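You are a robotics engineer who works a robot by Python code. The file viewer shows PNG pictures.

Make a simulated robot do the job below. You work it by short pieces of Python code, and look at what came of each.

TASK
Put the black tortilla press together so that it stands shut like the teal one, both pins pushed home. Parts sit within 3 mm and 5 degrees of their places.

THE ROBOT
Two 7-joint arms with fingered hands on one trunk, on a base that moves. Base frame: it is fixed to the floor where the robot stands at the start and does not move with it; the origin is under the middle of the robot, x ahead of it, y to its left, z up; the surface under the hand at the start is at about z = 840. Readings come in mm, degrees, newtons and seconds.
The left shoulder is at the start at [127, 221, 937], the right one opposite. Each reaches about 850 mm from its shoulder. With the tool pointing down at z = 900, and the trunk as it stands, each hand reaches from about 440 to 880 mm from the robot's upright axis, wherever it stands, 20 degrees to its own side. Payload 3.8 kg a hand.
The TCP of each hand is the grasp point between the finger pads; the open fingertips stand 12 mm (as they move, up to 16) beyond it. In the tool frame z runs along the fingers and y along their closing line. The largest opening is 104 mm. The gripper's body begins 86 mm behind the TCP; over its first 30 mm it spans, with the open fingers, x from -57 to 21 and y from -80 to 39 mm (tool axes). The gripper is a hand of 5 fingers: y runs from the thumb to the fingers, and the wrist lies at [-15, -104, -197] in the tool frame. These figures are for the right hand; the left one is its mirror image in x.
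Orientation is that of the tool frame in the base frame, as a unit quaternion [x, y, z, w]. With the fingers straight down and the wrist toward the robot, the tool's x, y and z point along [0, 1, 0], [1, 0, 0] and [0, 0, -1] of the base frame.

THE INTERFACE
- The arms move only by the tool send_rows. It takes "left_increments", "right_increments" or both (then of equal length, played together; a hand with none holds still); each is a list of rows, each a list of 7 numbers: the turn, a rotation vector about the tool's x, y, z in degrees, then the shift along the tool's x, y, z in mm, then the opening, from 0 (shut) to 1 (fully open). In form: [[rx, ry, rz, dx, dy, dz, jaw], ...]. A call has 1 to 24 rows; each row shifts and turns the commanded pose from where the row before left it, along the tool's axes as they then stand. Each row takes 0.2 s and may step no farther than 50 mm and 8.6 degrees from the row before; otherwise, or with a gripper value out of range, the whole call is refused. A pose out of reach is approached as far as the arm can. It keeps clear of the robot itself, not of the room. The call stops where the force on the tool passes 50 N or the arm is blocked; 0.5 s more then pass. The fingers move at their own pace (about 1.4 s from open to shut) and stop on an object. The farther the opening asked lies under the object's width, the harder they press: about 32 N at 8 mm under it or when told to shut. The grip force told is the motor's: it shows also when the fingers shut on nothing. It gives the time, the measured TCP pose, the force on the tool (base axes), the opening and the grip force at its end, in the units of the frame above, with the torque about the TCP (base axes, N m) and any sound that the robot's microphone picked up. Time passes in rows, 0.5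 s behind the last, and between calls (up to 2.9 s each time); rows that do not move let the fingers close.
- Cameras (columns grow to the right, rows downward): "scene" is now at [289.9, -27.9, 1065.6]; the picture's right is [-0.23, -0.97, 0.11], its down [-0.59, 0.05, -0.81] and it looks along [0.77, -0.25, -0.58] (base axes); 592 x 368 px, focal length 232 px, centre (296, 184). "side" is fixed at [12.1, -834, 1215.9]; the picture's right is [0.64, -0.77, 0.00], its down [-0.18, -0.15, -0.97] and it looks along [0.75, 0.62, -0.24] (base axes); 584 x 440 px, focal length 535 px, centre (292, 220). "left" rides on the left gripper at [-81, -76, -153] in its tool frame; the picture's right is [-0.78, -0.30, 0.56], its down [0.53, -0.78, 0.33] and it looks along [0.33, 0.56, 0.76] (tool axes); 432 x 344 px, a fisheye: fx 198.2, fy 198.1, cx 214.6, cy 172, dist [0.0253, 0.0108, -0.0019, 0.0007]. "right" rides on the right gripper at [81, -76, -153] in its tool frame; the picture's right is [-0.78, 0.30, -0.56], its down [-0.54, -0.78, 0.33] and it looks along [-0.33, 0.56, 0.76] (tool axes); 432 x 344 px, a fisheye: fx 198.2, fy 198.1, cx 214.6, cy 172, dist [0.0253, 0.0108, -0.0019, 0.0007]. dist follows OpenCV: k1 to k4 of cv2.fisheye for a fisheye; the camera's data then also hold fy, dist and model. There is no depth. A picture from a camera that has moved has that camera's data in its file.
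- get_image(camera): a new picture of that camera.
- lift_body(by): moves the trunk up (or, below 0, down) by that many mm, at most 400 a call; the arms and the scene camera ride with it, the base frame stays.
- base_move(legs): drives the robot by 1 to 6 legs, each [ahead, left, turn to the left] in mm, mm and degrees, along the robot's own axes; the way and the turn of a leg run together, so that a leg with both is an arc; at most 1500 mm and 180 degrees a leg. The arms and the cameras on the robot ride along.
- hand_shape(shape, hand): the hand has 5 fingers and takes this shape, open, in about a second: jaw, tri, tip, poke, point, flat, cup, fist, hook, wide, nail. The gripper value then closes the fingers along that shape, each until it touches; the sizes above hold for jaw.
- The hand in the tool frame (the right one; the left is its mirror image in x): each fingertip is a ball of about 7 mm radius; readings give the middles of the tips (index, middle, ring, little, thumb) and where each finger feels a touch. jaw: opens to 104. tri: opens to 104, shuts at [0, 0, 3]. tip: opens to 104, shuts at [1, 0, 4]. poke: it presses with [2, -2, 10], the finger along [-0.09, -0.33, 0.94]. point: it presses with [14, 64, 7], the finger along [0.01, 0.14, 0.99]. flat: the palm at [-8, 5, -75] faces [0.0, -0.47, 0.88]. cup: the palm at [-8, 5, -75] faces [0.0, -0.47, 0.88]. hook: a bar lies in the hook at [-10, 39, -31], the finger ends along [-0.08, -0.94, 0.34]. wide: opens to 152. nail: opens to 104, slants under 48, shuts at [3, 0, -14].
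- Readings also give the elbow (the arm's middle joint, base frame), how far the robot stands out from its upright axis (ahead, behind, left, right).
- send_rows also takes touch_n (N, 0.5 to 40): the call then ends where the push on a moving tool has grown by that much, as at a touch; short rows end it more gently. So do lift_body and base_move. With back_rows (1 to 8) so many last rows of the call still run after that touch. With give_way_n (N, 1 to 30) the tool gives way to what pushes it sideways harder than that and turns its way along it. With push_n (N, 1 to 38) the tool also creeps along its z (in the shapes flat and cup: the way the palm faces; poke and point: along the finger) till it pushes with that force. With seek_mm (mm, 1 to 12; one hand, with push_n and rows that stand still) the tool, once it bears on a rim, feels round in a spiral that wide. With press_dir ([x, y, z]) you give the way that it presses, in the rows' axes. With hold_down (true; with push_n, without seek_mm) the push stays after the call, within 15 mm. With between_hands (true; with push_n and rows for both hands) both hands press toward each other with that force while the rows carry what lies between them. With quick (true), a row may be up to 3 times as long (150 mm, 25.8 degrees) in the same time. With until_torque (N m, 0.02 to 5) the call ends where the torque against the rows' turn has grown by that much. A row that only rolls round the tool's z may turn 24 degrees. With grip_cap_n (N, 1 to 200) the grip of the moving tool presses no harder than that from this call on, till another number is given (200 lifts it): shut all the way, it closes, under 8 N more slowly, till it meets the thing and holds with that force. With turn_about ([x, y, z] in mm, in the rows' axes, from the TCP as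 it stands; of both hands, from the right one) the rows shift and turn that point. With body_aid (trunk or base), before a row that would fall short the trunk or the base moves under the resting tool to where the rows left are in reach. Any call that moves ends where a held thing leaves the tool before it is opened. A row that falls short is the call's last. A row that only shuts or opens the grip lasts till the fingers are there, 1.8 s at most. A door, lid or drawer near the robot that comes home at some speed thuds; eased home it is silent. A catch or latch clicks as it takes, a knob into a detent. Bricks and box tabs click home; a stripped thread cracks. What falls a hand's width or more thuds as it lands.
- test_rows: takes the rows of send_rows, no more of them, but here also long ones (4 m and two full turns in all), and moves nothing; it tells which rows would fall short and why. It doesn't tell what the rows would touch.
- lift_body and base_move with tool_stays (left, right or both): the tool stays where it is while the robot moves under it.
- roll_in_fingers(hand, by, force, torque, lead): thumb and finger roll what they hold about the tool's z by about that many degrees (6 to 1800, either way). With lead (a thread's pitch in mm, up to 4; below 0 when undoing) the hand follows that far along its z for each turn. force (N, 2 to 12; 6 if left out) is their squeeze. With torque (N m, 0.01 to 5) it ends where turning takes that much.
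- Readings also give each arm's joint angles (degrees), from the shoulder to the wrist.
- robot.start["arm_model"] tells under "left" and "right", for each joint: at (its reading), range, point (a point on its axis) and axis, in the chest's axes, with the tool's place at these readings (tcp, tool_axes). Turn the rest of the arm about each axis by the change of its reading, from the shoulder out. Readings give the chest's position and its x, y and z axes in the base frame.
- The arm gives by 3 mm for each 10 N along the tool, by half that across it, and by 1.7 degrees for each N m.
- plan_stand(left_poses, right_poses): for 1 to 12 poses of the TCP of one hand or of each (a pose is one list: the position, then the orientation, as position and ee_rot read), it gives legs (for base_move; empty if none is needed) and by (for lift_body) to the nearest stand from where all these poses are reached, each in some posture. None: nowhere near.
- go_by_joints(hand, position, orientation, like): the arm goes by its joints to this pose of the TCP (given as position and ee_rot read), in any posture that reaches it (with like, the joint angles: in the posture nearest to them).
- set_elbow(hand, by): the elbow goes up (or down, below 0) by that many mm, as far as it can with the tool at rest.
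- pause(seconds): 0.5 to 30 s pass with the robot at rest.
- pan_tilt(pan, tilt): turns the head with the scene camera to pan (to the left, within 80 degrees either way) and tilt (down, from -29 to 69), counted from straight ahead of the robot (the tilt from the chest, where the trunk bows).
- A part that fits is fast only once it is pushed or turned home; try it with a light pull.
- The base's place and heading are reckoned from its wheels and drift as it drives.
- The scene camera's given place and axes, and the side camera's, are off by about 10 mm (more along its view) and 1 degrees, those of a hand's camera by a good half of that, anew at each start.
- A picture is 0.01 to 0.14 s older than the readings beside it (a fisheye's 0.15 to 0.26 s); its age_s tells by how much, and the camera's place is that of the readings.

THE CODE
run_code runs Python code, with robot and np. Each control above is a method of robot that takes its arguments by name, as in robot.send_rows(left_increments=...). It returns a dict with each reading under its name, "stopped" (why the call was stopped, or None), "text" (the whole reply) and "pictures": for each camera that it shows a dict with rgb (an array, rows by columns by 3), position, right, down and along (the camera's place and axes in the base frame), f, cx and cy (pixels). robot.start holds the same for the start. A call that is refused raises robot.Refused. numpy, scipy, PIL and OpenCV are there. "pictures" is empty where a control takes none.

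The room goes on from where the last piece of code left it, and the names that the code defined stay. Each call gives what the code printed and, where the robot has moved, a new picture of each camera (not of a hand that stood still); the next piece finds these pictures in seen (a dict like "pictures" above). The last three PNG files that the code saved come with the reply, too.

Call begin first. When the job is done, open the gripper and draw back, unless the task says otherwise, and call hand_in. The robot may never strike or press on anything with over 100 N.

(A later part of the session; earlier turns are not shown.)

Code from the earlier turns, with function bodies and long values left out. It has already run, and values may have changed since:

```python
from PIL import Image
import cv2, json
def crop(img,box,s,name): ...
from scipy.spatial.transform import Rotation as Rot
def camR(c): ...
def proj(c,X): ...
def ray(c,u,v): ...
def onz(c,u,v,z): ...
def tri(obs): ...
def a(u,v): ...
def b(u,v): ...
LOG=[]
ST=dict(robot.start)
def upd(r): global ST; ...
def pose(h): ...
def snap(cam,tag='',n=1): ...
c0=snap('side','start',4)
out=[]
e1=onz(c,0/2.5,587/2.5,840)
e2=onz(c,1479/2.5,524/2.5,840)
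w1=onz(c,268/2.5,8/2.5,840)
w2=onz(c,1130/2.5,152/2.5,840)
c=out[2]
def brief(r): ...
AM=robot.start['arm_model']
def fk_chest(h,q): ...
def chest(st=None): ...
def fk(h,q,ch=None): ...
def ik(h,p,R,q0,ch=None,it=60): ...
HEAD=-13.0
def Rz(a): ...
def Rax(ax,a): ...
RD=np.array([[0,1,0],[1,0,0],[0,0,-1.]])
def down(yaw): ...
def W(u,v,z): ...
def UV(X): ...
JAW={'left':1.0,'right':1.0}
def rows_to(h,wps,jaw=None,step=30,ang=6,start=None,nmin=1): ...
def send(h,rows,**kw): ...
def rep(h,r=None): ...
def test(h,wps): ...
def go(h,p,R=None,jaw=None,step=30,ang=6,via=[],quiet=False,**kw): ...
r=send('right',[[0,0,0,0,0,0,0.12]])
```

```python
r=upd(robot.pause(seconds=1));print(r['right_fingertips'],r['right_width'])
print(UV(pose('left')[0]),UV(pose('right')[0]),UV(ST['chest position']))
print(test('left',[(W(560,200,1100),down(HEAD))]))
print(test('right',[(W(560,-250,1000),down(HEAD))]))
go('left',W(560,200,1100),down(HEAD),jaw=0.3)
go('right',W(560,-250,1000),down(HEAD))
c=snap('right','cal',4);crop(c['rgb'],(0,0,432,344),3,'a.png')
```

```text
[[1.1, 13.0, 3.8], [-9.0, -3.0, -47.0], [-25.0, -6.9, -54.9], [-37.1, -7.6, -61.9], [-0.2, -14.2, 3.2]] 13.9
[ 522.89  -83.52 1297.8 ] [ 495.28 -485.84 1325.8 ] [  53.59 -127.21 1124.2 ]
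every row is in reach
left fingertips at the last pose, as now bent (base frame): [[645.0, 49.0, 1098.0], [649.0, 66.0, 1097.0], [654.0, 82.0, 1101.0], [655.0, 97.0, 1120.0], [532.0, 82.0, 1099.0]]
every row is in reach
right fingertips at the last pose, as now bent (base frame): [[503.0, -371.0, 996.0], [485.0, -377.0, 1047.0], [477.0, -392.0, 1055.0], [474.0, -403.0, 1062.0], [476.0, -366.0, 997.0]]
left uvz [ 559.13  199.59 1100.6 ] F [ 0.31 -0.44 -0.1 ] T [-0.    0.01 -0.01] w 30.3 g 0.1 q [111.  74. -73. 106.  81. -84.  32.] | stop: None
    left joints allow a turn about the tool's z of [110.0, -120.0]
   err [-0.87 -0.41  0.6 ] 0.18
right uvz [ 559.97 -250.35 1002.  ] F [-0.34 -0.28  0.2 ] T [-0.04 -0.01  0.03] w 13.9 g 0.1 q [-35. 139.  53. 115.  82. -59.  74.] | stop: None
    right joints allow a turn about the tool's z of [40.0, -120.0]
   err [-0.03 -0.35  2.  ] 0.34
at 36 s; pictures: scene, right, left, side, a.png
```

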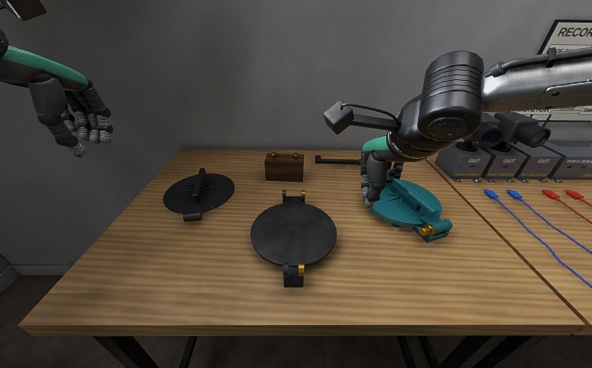

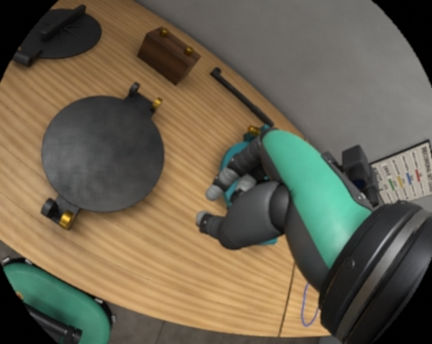

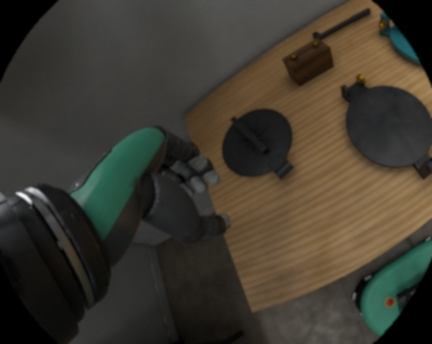

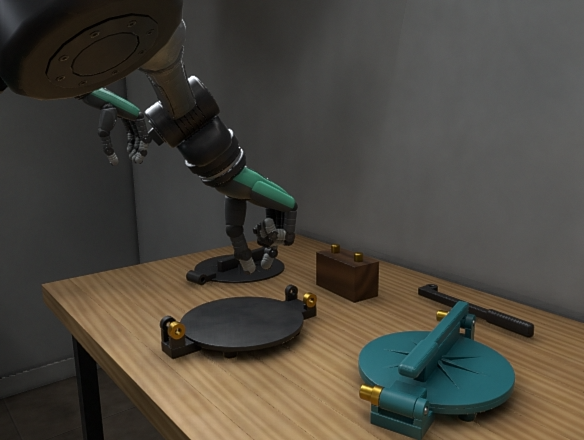

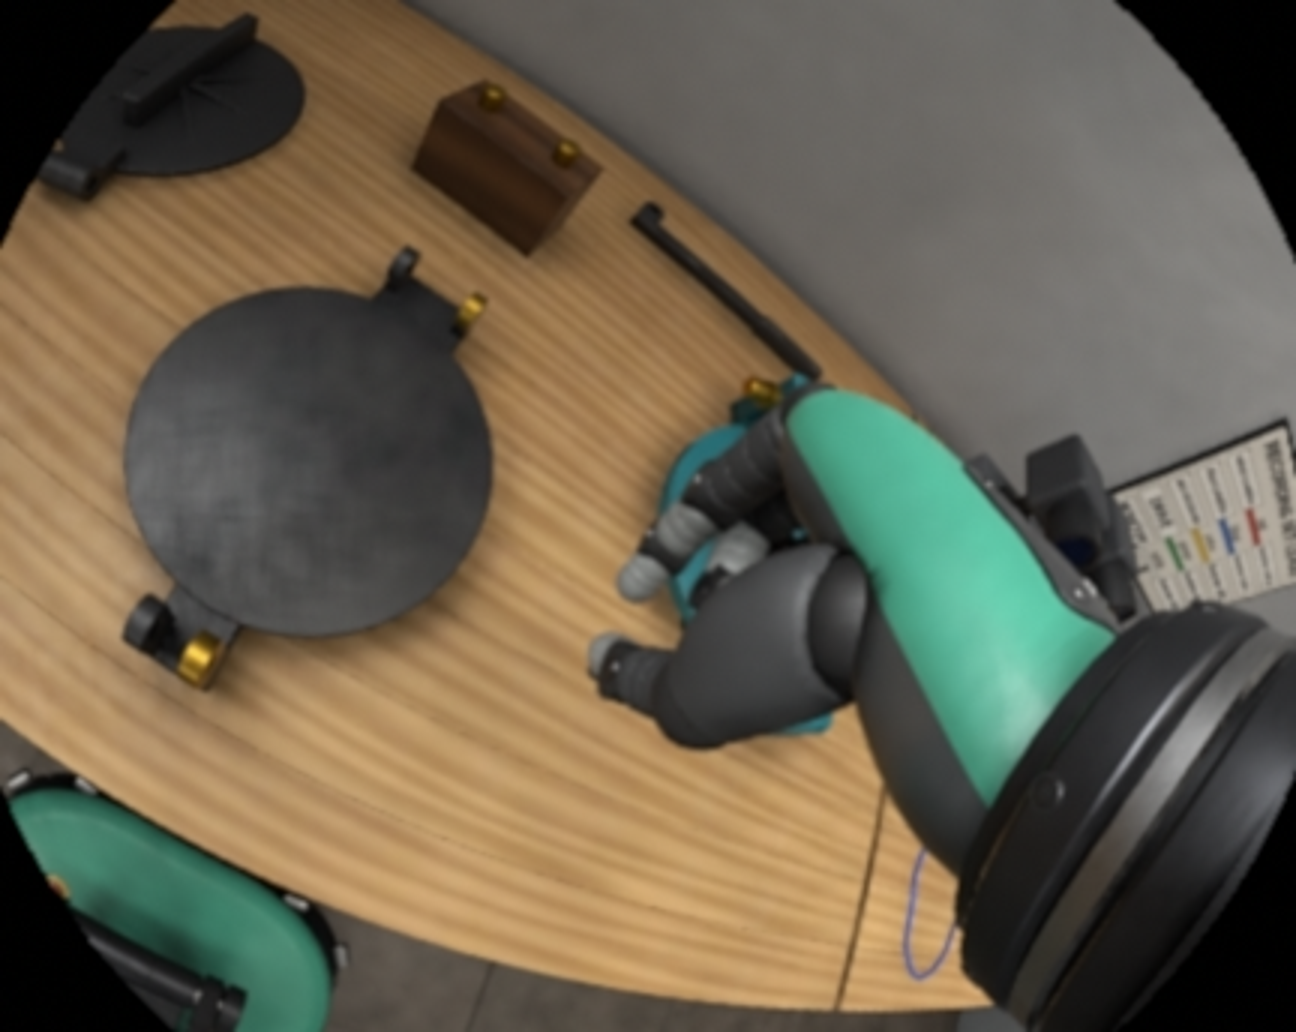

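```python
U=W(1,0,0);V=W(0,1,0);Z=np.array([0,0,1.])
def ori(yaw=0,pitch=0,lean=0):
    # yaw about up (rel. to table); pitch>0: fingers point forward; lean>0: fingers point to the left (before yaw)
    return Rz(yaw)@Rax(U,lean)@Rax(V,-pitch)@down(HEAD)
def mont(cs,name,s=1.5,cols=3,box=None):
    ims=[Image.fromarray(c['rgb']) for c in cs]
    if box: ims=[i.crop(box) for i in ims]
    w,h=int(ims[0].width*s),int(ims[0].height*s)
    M=Image.new('RGB',(w*min(cols,len(ims)),h*((len(ims)+cols-1)//cols)))
    for i,im in enumerate(ims): M.paste(im.resize((w,h),Image.BICUBIC),(w*(i%cols),h*(i//cols)))
    M.save(name)
views=[((520,-200,960),(0,0,0)),((600,-190,970),(40,0,0)),((720,-210,970),(30,10,0)),((700,-230,960),(0,10,40)),((560,-180,960),(0,10,40)),((620,-260,980),(-25,30,0))]
for p,o in views: print(p,o,test('right',[(W(*p),ori(*o))]).split('\n')[0])
cs=[]
for p,o in views:
    r=go('right',W(*p),ori(*o))
    if r['stopped']:break
    upd(robot.pause(seconds=0.6));cs.append(snap('right','cal',4))
mont(cs,'a.png',1.3)
```

```text
(520, -200, 960) (0, 0, 0) every row is in reach
(600, -190, 970) (40, 0, 0) every row is in reach
(720, -210, 970) (30, 10, 0) every row is in reach
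(700, -230, 960) (0, 10, 40) every row is in reach
(560, -180, 960) (0, 10, 40) every row is in reach
(620, -260, 980) (-25, 30, 0) every row is in reach
right uvz [ 519.92 -199.15  958.2 ] F [ 0.75 -0.13 -0.3 ] T [-0.01 -0.02 -0.02] w 13.9 g 0.1 q [-44. 143.  60. 122.  72. -65.  89.] | stop: None
    right joints allow a turn about the tool's z of [20.0, -120.0]
   err [-0.08  0.85 -1.8 ] 0.41
right uvz [ 601.42 -190.29  969.6 ] F [-0.06  0.7   0.2 ] T [ 0.01 -0.02 -0.02] w 13.9 g 0.1 q [-54. 141.  66.  99.  98. -44.  18.] | stop: None
    right joints allow a turn about the tool's z of [40.0, -40.0]
   err [ 1.42 -0.29 -0.4 ] 0.46
right uvz [ 718.84 -209.88  969.7 ] F [0.27 0.16 0.1 ] T [0. 0. 0.] w 13.6 g 0.1 q [-66. 147.  73.  78.  89. -38.  19.] | stop: None
    right joints allow a turn about the tool's z of [0.0, 0.0]
   err [-1.16  0.12 -0.3 ] 0.18
right uvz [ 699.3  -231.94  959.1 ] F [-0.39 -0.09 -0.2 ] T [-0.03 -0.01  0.02] w 13.6 g 0.0 q [-59. 135.  56.  92.  74. -15.  84.] | stop: None
    right joints allow a turn about the tool's z of [60.0, -10.0]
   err [-0.7  -1.94 -0.9 ] 0.53
right uvz [ 560.76 -177.3   960.7 ] F [-0.19  0.37 -0.3 ] T [ 0.   -0.02 -0.04] w 13.6 g 0.1 q [-49. 128.  51. 126.  33. -33. 129.] | stop: None
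    right joints allow a turn about the tool's z of [100.0, -40.0]
   err [0.76 2.7  0.7 ] 0.27
right uvz [ 618.31 -258.54  980.8 ] F [ 0.02 -0.51 -0.6 ] T [-0.01 -0.03  0.02] w 13.6 g 0.2 q [-60. 147.  66. 115.  36. -93. 111.] | stop: None
    right joints allow a turn about the tool's z of [0.0, -80.0]
   err [-1.69  1.46  0.8 ] 0.34
at 51 s; pictures: scene, right, side, a.png
```

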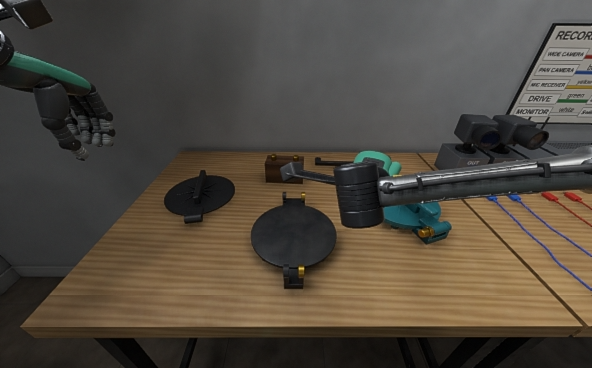

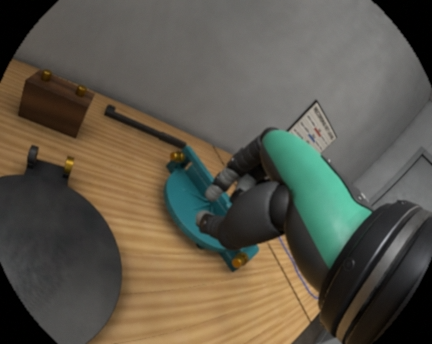

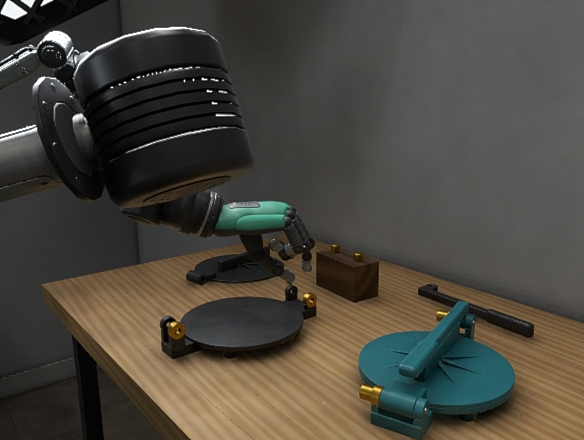

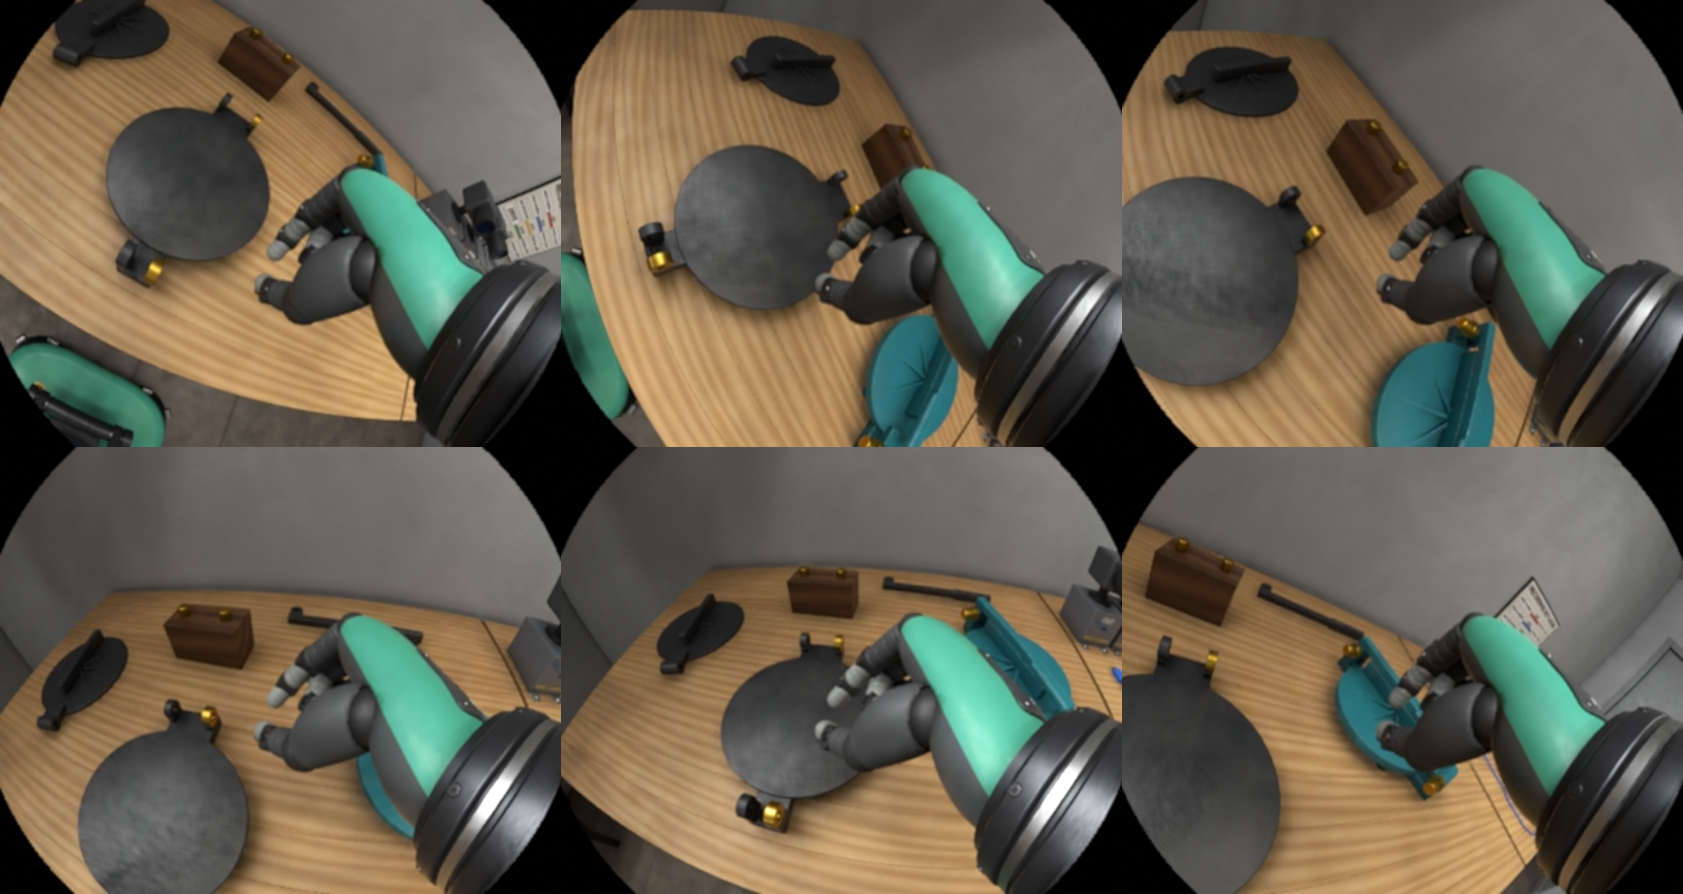

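```python
go('right',W(560,-420,1080),ori(0,10,0))
print(UV(ST['right_elbow']))
r=upd(robot.set_elbow(hand='right',by=-150));rep('right',r);print(UV(ST['right_elbow']))
upd(robot.hand_shape(shape='tip',hand='left'));send('left',[[0,0,0,0,0,0,0.12]])
views=[((720,120,980),(0,0,0)),((740,60,980),(-40,0,0)),((700,-20,970),(-30,10,0)),((700,-20,960),(0,10,-40)),((540,-60,960),(0,10,-40)),((540,-30,960),(0,0,0)),((620,20,980),(25,30,0))]
for p,o in views: print(p,o,test('left',[(W(*p),ori(*o))]).split('\n')[0])
cs=[]
for p,o in views:
    r=go('left',W(*p),ori(*o))
    if r['stopped']:break
    upd(robot.pause(seconds=0.6));cs.append(snap('left','cal',4))
mont(cs,'a.png',1.0,4)
```

```text
right uvz [ 561.01 -420.68 1079.1 ] F [ 0.77 -0.23 -0.4 ] T [-0.01 -0.    0.01] w 13.6 g 0.0 q [-36. 104.  67. 118.  77. -67.  45.] | stop: None
    right joints allow a turn about the tool's z of [130.0, -160.0]
   err [ 1.01 -0.68 -0.9 ] 0.34
[ 167.44 -628.34 1178.7 ]
right uvz [ 561.76 -422.15 1079.  ] F [ 0.76  0.28 -2.2 ] T [ 0.04 -0.06  0.  ] w 13.6 g 0.1 q [-51. 103.  84. 118.  76. -72.  43.] | stop: None
    right hand out of reach, approached as far as the arm can row 1
[ 175.75 -628.78 1154.  ]
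(720, 120, 980) (0, 0, 0) every row is in reach
(740, 60, 980) (-40, 0, 0) every row is in reach
(700, -20, 970) (-30, 10, 0) every row is in reach
(700, -20, 960) (0, 10, -40) every row is in reach
(540, -60, 960) (0, 10, -40) every row is in reach
(540, -30, 960) (0, 0, 0) every row is in reach
(620, 20, 980) (25, 30, 0) every row is in reach
left uvz [721.4  119.54 979.  ] F [ 0.21 -0.46  0.5 ] T [ 0.01 -0.01  0.01] w 10.7 g 0.0 q [103.  45. -84.  76.  70. -67.  34.] | stop: None
    left joints allow a turn about the tool's z of [70.0, -90.0]
   err [ 1.4  -0.46 -1.  ] 0.14
left uvz [738.45  59.03 981.7 ] F [-0.34  0.13  0.2 ] T [-0.01 -0.    0.04] w 10.7 g 0.2 q [100.  34. -76.  56.  94. -66. -20.] | stop: None
    left joints allow a turn about the tool's z of [20.0, -110.0]
   err [-1.55 -0.97  1.7 ] 0.18
left uvz [700.75 -21.72 969.3 ] F [0.29 0.07 0.2 ] T [ 0.01 -0.03  0.03] w 10.7 g 0.0 q [ 97.  42. -81.  85.  74. -51.  17.] | stop: None
    left joints allow a turn about the tool's z of [70.0, -130.0]
   err [ 0.75 -1.72 -0.7 ] 0.25
left uvz [699.67 -18.38 959.2 ] F [ 0.12 -0.07 -0.1 ] T [0.03 0.01 0.01] w 10.7 g 0.0 q [ 84.  51. -75.  93.  66. -36.  66.] | stop: None
    left joints allow a turn about the tool's z of [10.0, -120.0]
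   err [-0.33  1.62 -0.8 ] 0.35
left uvz [539.35 -61.45 960.7 ] F [-1.09 -0.15 -0.2 ] T [ 0.01 -0.01 -0.01] w 10.7 g 0.0 q [ 77.  66. -73. 132.  40. -48.  98.] | stop: None
    left joints allow a turn about the tool's z of [30.0, -110.0]
   err [-0.65 -1.45  0.7 ] 0.42
left uvz [540.55 -28.43 960.1 ] F [-0.12  0.07  0.1 ] T [ 0.01  0.04 -0.03] w 10.7 g 0.1 q [ 96.  48. -79. 121.  57. -87.  72.] | stop: None
    left joints allow a turn about the tool's z of [220.0, -130.0]
   err [0.55 1.57 0.1 ] 0.09
left uvz [620.41  21.31 980.2 ] F [-0.7  -0.98  0.1 ] T [ 0.01 -0.02  0.02] w 10.7 g 0.1 q [  96.   42.  -89.  117.   20. -100.   94.] | stop: None
    left joints allow a turn about the tool's z of [260.0, -70.0]
   err [0.41 1.31 0.2 ] 0.31
at 75 s; pictures: scene, right, left, side, a.png
```

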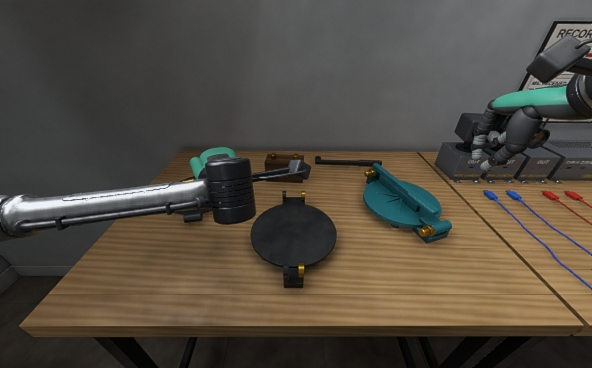

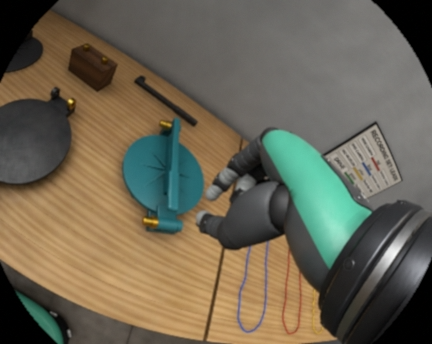

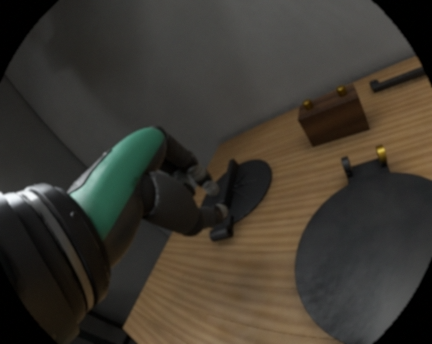

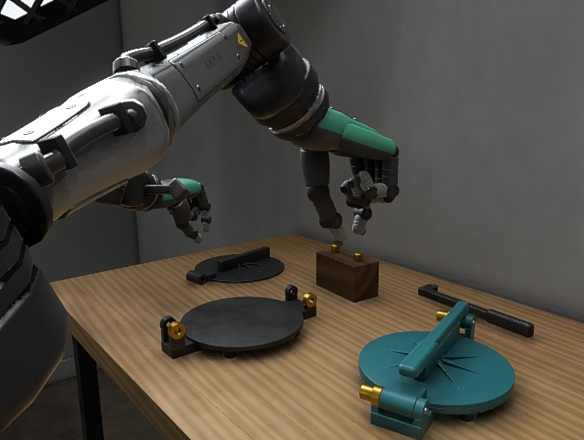

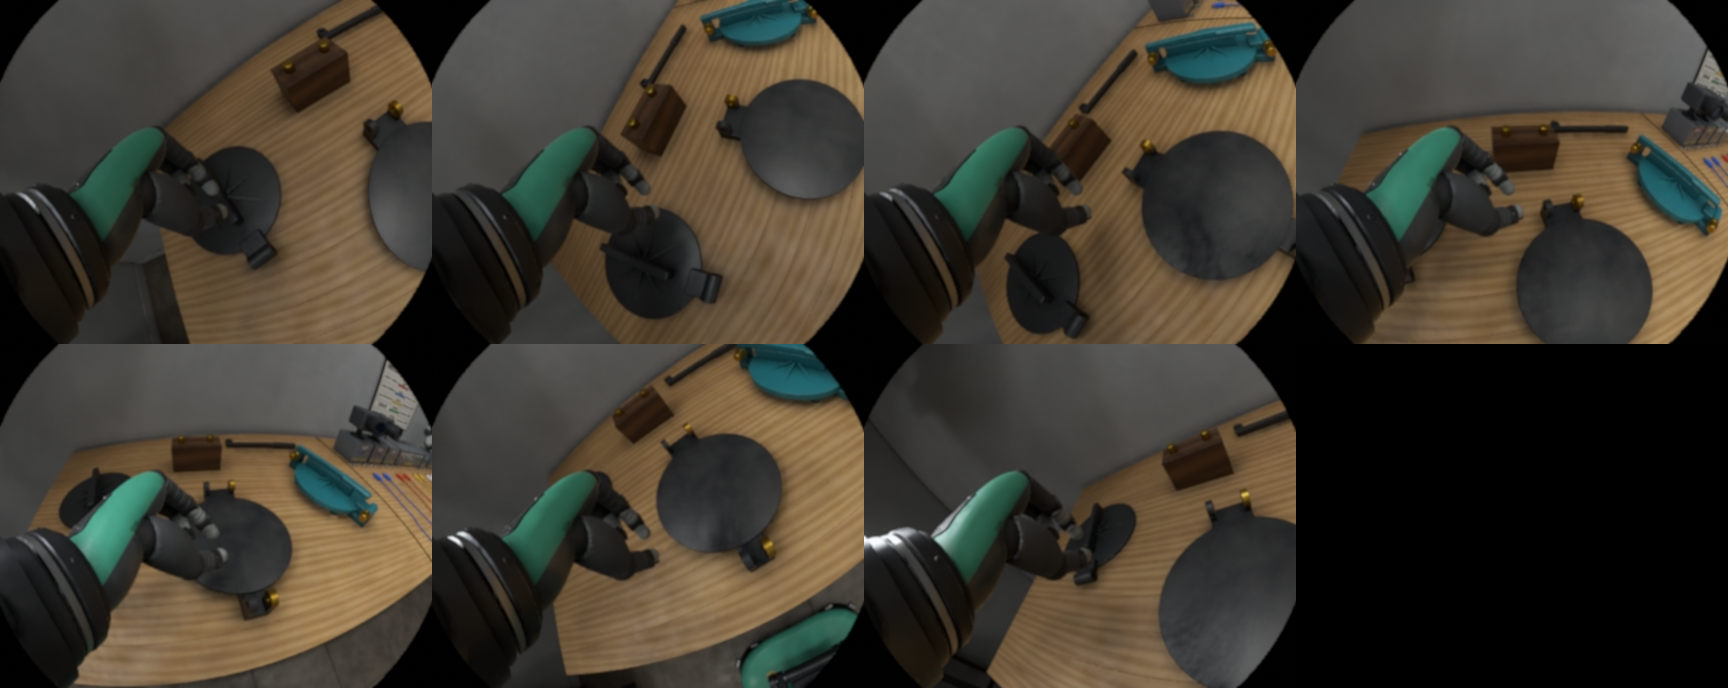

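```python
go('left',W(560,200,1080),ori(0,10,0),quiet=True)
upd(robot.pause(seconds=0.6))
cS=snap('scene','cal',4);cD=snap('side','cal',4)
for c in LOG:
    if c['cam'] in('left','right'):
        h=c['cam'];p=np.array(c['st'][h+'_position']);R=Rot.from_quat(c['st'][h+'_ee_rot']).as_matrix()
        print(c['id'],h,c['tag'],R.T@(c['position']-p),np.degrees(Rot.from_matrix(R.T@camR(c).T).as_rotvec()),c['st']['robot x, y, heading'],c['st']['chest position'])
    else: print(c['id'],c['cam'],c['tag'],c['position'])
for i in range(4):
    r=upd(robot.pause(seconds=1));print(r['left_position'],r['left_ee_rot'],r['right_position'],r['chest position'],r['robot x, y, heading'],snap('left')['position'])
```

```text
0 side start [  12.1 -834.  1215.9]
1 scene start [ 289.9  -27.9 1065.6]
2 right start [  79.6  -75.7 -153.1] [-38.46  38.37 143.61] [1.3, 6.1, 0.2] [89.5, 0.2, 952.9]
3 left start [ -82.42  -77.58 -152.09] [ -38.64  -38.39 -143.65] [1.3, 6.1, 0.2] [89.5, 0.2, 952.9]
4 scene pt [ 267.8  -69.6 1069.6]
5 scene pt [ 272.2  -44.8 1047.3]
6 scene pt [ 294.2    9.3 1067.8]
7 right tip [  81.07  -75.21 -153.75] [-38.75  38.43 143.75] [4.2, -130.6, -13.1] [23.6, -136.0, 1124.2]
8 right tri [  81.07  -75.21 -153.75] [-38.75  38.43 143.75] [4.2, -130.6, -13.1] [23.6, -136.0, 1124.2]
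9 right nail [  80.97  -75.18 -153.75] [-38.75  38.43 143.74] [4.2, -130.6, -13.1] [23.6, -136.0, 1124.2]
10 right jaw [  80.97  -75.18 -153.75] [-38.74  38.43 143.75] [4.2, -130.6, -13.1] [23.6, -136.0, 1124.2]
11 right cal [  82.1   -74.94 -151.37] [-38.51  38.42 143.77] [4.2, -130.6, -13.1] [23.0, -135.4, 1124.9]
12 right cal [  81.1   -76.69 -152.12] [-38.46  38.28 143.64] [4.2, -130.6, -13.1] [23.9, -136.2, 1125.7]
13 right cal [  82.11  -75.8  -153.15] [-38.53  38.23 143.58] [4.2, -130.6, -13.1] [24.1, -136.9, 1123.3]
14 right cal [  80.74  -75.34 -152.62] [-38.38  38.56 143.66] [4.3, -130.6, -13.1] [22.7, -136.9, 1127.1]
15 right cal [  83.4   -75.35 -150.98] [-38.56  38.49 143.73] [4.3, -130.6, -13.1] [24.2, -136.5, 1125.2]
16 right cal [  82.69  -78.46 -151.89] [-38.69  38.43 143.53] [4.2, -130.6, -13.1] [24.1, -135.9, 1123.4]
17 right cal [  82.46  -76.64 -151.44] [-38.83  38.48 143.69] [4.3, -130.6, -13.1] [20.8, -135.2, 1129.7]
18 left cal [ -82.32  -78.62 -153.  ] [ -38.6   -38.35 -143.77] [4.2, -130.6, -13.1] [25.3, -136.8, 1122.4]
19 left cal [ -81.14  -77.24 -153.01] [ -38.56  -38.63 -143.6 ] [4.3, -130.6, -13.1] [26.1, -136.7, 1118.4]
20 left cal [ -83.01  -76.75 -152.92] [ -38.47  -38.52 -143.56] [4.2, -130.6, -13.1] [22.9, -136.4, 1124.8]
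21 left cal [ -81.93  -78.12 -152.37] [ -38.61  -38.31 -143.77] [4.2, -130.6, -13.1] [24.1, -135.6, 1125.4]
22 left cal [ -82.62  -79.34 -151.16] [ -38.75  -38.66 -143.55] [4.2, -130.6, -13.1] [22.7, -136.3, 1126.9]
23 left cal [ -81.2   -77.58 -153.32] [ -38.47  -38.49 -143.63] [4.2, -130.6, -13.1] [22.8, -136.3, 1123.9]
24 left cal [ -81.55  -77.96 -153.94] [ -38.64  -38.59 -143.55] [4.2, -130.6, -13.1] [23.6, -137.2, 1126.5]
25 scene cal [ 179.4 -173.4 1263.2]
26 side cal [  12.1 -834.  1215.9]
[590.3, 68.4, 1080.9] [0.78, 0.62, 0.053, 0.069] [451.9, -537.2, 1079.6] [22.3, -136.0, 1127.8] [4.2, -130.6, -13.1] [ 470.2   11.6 1217.5]
[590.3, 68.4, 1080.9] [0.78, 0.62, 0.053, 0.069] [451.9, -537.2, 1079.6] [22.3, -136.0, 1127.8] [4.2, -130.6, -13.1] [ 470.2   11.6 1217.5]
[590.3, 68.4, 1080.9] [0.78, 0.62, 0.053, 0.069] [451.9, -537.2, 1079.6] [22.3, -136.0, 1127.8] [4.2, -130.6, -13.1] [ 470.2   11.6 1217.5]
[590.3, 68.4, 1080.9] [0.78, 0.62, 0.053, 0.069] [451.9, -537.2, 1079.5] [22.3, -136.0, 1127.8] [4.2, -130.6, -13.1] [ 470.2   11.6 1217.5]
at 82 s; pictures: scene, left, side
```

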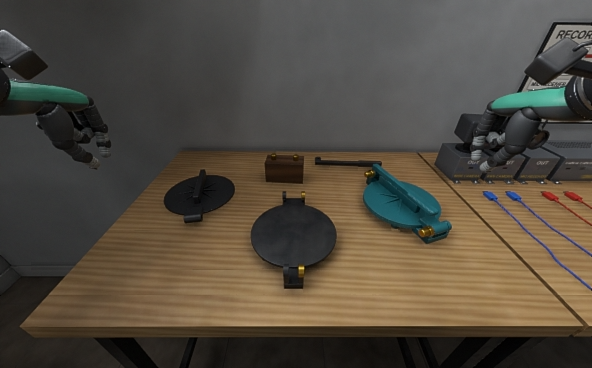

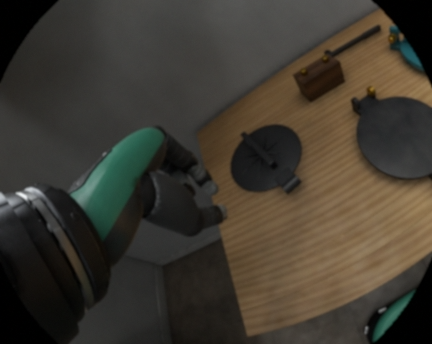

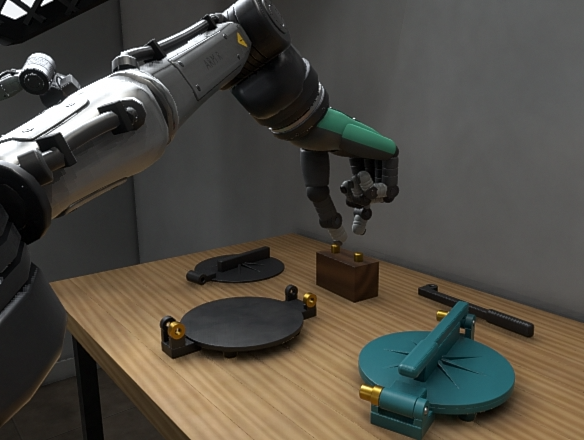

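```python
from scipy.ndimage import map_coordinates, gaussian_filter
from scipy.spatial import ConvexHull
from PIL import ImageDraw
EPOCH=1
for c in LOG: c['ep']=0 if c['id']<=6 else 1
_snap=snap
def snap(cam,tag='',n=1):
    c=_snap(cam,tag,n);c['ep']=EPOCH;return c
PR={}   # parameters
for cam in('left','right','scene','side'):
    for k in('tx','ty','tz','rx','ry','rz','bias'): PR[cam+'_'+k]=0.
for e in range(12):
    for k in 'xya': PR['ep%d_%s'%(e,k)]=0.
RH=Rz(HEAD)
def rv2R(v):
    return cv2.Rodrigues(np.radians(np.array(v,float)))[0]
def epT(e,P=None):
    P=P or PR
    Re=rv2R([0,0,P['ep%d_a'%e]]);c=np.array([600,-120,0.])
    return Re@RH.T, c-Re@c+np.array([P['ep%d_x'%e],P['ep%d_y'%e],0])   # base frame -> table frame (uvz)
def cc(c,P=None):
    # corrected camera in table frame
    P=P or PR;k=c['cam'];R=Rot.from_matrix(camR(c).T).as_matrix() if 'R0' not in c else c['R0'];c['R0']=R
    p=c['position']+R@np.array([P[k+'_tx'],P[k+'_ty'],P[k+'_tz']]);R=R@rv2R([P[k+'_rx'],P[k+'_ry'],P[k+'_rz']])
    A,t=epT(1 if k=='side' else c['ep'],P);p=A@p+t;R=A@R
    i='v%d_'%c['id']
    if i+'tx' in P:
        p=p+np.array([P[i+'tx'],P[i+'ty'],P[i+'tz']]);R=rv2R([P[i+'rx'],P[i+'ry'],P[i+'rz']])@R
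    d={a:c[a] for a in('f','fy','cx','cy','dist','model') if a in c}
    d.update(position=p,right=R[:,0],down=R[:,1],along=R[:,2]);return d
TH=np.linspace(0,2*np.pi,72,endpoint=False)
def cyl(c,ax,r,a0,a1,n=72):
    th=np.linspace(0,2*np.pi,n,endpoint=False);e=np.eye(3);a,b=e[(ax+1)%3],e[(ax+2)%3]
    ring=np.array(c,float)+r*(np.outer(np.cos(th),a)+np.outer(np.sin(th),b))
    return np.r_[ring+e[ax]*a0,ring+e[ax]*a1]
def box(x0,x1,y0,y1,z0,z1): return np.array([[x,y,z] for x in(x0,x1) for y in(y0,y1) for z in(z0,z1)],float)
def frame(P,n):
    R=rv2R([0,0,P[n+'_a']])@rv2R([0,P.get(n+'_p',0),0])@rv2R([P.get(n+'_r',0),0,0])
    return np.array([P[n+'_u'],P[n+'_v'],P['zt']+P.get(n+'_z',0)]),R
def place(P,n,prims):
    p,R=frame(P,n);return {n+'.'+k:(v[0]@R.T+p,v[1]) for k,v in prims.items()}
# first estimates by triangulation
def px(i,u,v): return (cc(LOG[i]),u,v)
def ra(u,v): return px(11,u/3,v/3)
def sa(u,v): return px(26,140+u/3.5,220+v/3.5)
for n,o in dict(pinL=[sa(683,95),ra(492,96)],pinR=[sa(765,122),ra(566,152)],bf=[sa(595,280),ra(473,310)],kf=[sa(530,248),ra(404,266)],bn=[sa(128,385),ra(200,660)],kn=[sa(97,360),ra(146,622)],blk=[sa(750,287),ra(528,255)],blk2=[sa(617,226),ra(413,166)],blk3=[sa(835,146),ra(602,170)],ctr=[sa(358,355),ra(309,460)],lid=[sa(348,168),ra(180,100)],kn2=[sa(196,200),ra(72,172)],ribfar=[sa(445,95),ra(250,18)],ribnear=[sa(280,146),ra(130,100)],lev=[sa(1020,230),ra(652,208)],leve=[sa(1368,365),ra(815,372)]).items(): print(n,*tri(o))
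```

```text
pinL [903.52 -31.06 907.56] [array([ 0.7, -1.1]), array([-0.8,  0.8])]
pinR [ 895.27 -106.7   910.66] [array([ 0.4, -0.8]), array([-0.5,  0.5])]
bf [ 755.58 -130.95  859.36] [array([ 0.2, -0.2]), array([-0.2,  0.2])]
kf [754.91 -76.29 858.68] [array([-0.4,  0.3]), array([ 0.4, -0.3])]
bn [ 499.12 -125.61  872.97] [array([-3.9,  0.2]), array([ 3.5, -2.3])]
kn [499.1  -96.35 873.96] [array([-3.5,  0. ]), array([ 3.2, -2. ])]
blk [ 864.84 -130.82  829.91] [array([ 0.8, -0.9]), array([-0.7,  0.6])]
blk2 [878.82  -3.47 824.33] [array([ 1.1, -1.2]), array([-1. ,  0.9])]
blk3 [ 921.88 -135.    900.19] [array([ 0.7, -1.4]), array([-0.9,  0.8])]
ctr [ 619.91 -111.14  845.76] [array([-4.1,  1.6]), array([ 3.6, -2.5])]
lid [808.96 195.37 817.4 ] [array([-0.9,  0.5]), array([ 0.9, -0.5])]
kn2 [688.22 176.6  827.42] [array([-1.3,  0.3]), array([ 1.2, -0.6])]
ribfar [915.2  231.6  841.67] [array([ 0.3, -0.3]), array([-0.3,  0.2])]
ribnear [758.88 196.93 842.07] [array([-1.3,  0.5]), array([ 1.2, -0.7])]
lev [1015.32 -189.89  847.14] [array([ 0.8, -1.5]), array([-0.8,  0.8])]
leve [ 970.57 -416.78  857.8 ] [array([-0.,  0.]), array([ 0., -0.])]
at 82 s; pictures: none, as the robot has not moved
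```

```python
PR.update(zt=840.,b_u=622.,b_v=-112.,b_a=0.,b_R=95.,b_z1=20.,b_z0=12.,
  k_u=885.,k_v=-70.,k_a=-2.,k_lu=24.,k_lv=60.,k_h=68.,
  l_u=790.,l_v=190.,l_a=12.,l_p=0.,l_z=0.,l_R=95.,l_t=6.,
  t_u=405.,t_v=300.,t_a=-1.)
def m_base(P): return place(P,'b',{'disc':(cyl([0,0,0],2,P['b_R'],P['b_z0'],P['b_z1']),'dark')})
def m_block(P): return place(P,'k',{'box':(box(-P['k_lu'],P['k_lu'],-P['k_lv'],P['k_lv'],0,P['k_h']),'brown')})
def m_lid(P): return place(P,'l',{'disc':(cyl([0,0,0],2,P['l_R'],0,P['l_t']),'dark')})
MODELS={'b':m_base,'k':m_block,'l':m_lid}
def model(P,names):
    d={}
    for n in names:d.update(MODELS[n](P))
    return d
def sil(C,Vs,ds=3.0):
    ctr=Vs.mean(0);z=ctr-C['position'];z/=np.linalg.norm(z);x=np.cross(z,[0.3,0.2,1]);x/=np.linalg.norm(x);y=np.cross(z,x)
    q=(Vs-C['position'])@np.array([x,y,z]).T
    if (q[:,2]<5).any():return None
    hv=ConvexHull(q[:,:2]/q[:,2:]).vertices
    I=[];J=[];T=[];pp=proj(C,Vs);acc=0
    for i,j in zip(hv,np.roll(hv,-1)):
        L=min(np.linalg.norm(pp[i]-pp[j]),600)
        while acc<L:
            I.append(i);J.append(j);T.append(acc/L);acc+=ds
        acc-=L
    I=np.array(I,int);J=np.array(J,int);T=np.array(T)[:,None]
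    if len(I)==0:return None
    X=Vs[I]*(1-T)+Vs[J]*T;p=proj(C,X);t=proj(C,X+(Vs[J]-Vs[I])*1e-3)-p
    t/=np.linalg.norm(t,axis=1)[:,None]+1e-12;n=np.c_[t[:,1],-t[:,0]]
    n*=np.sign(((p-proj(C,ctr))*n).sum(1))[:,None]
    ok=((X-C['position'])@C['along'])/np.linalg.norm(X-C['position'],axis=1)>0.35
    return I[ok],J[ok],T[ok],p[ok],n[ok]
def overlay(c,names,s=3,boxp=None,P=None,extra=None,gain=1.0,meas=None,ds=1.5,gam=1.0):
    P=P or PR;C=cc(c,P);H,Wd=c['rgb'].shape[:2];boxp=boxp or (0,0,Wd,H)
    img=np.clip(255*(c['rgbf']/255*gain)**gam,0,255).astype(np.uint8)
    im=Image.fromarray(img).crop(boxp);im=im.resize((int(im.width*s),int(im.height*s)),Image.BICUBIC);d=ImageDraw.Draw(im)
    def pt(p,col,r=0.8):
        x=(p[0]+0.5-boxp[0])*s;y=(p[1]+0.5-boxp[1])*s;d.ellipse([x-r,y-r,x+r,y+r],fill=col)
    for k,(Vs,cl) in model(P,names).items():
        r=sil(C,Vs,ds)
        if r is not None:
            for p in r[3]:pt(p,(255,0,0) if cl!='brass' else (0,255,255))
    if extra is not None:
        for p in proj(C,extra):pt(p,(0,255,0),1.5)
    if meas is not None:
        for m in meas:
            if m[0] is c:
                for p in m[5]:pt(p,(0,255,0),1.2)
    return im
def grid(ims,name,cols=3):
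    w=max(i.width for i in ims);h=max(i.height for i in ims)
    M=Image.new('RGB',(w*min(cols,len(ims)),h*((len(ims)+cols-1)//cols)))
    for i,im in enumerate(ims):M.paste(im,(w*(i%cols),h*(i//cols)))
    M.save(name)
grid([overlay(LOG[i],'bkl',1.3) for i in(11,13,15,19,20,23)],'a.png')
grid([overlay(LOG[i],'bkl',1.4) for i in(25,26,1,5)],'b.png',2)
```

```text
at 82 s; pictures: a.png, b.png
```

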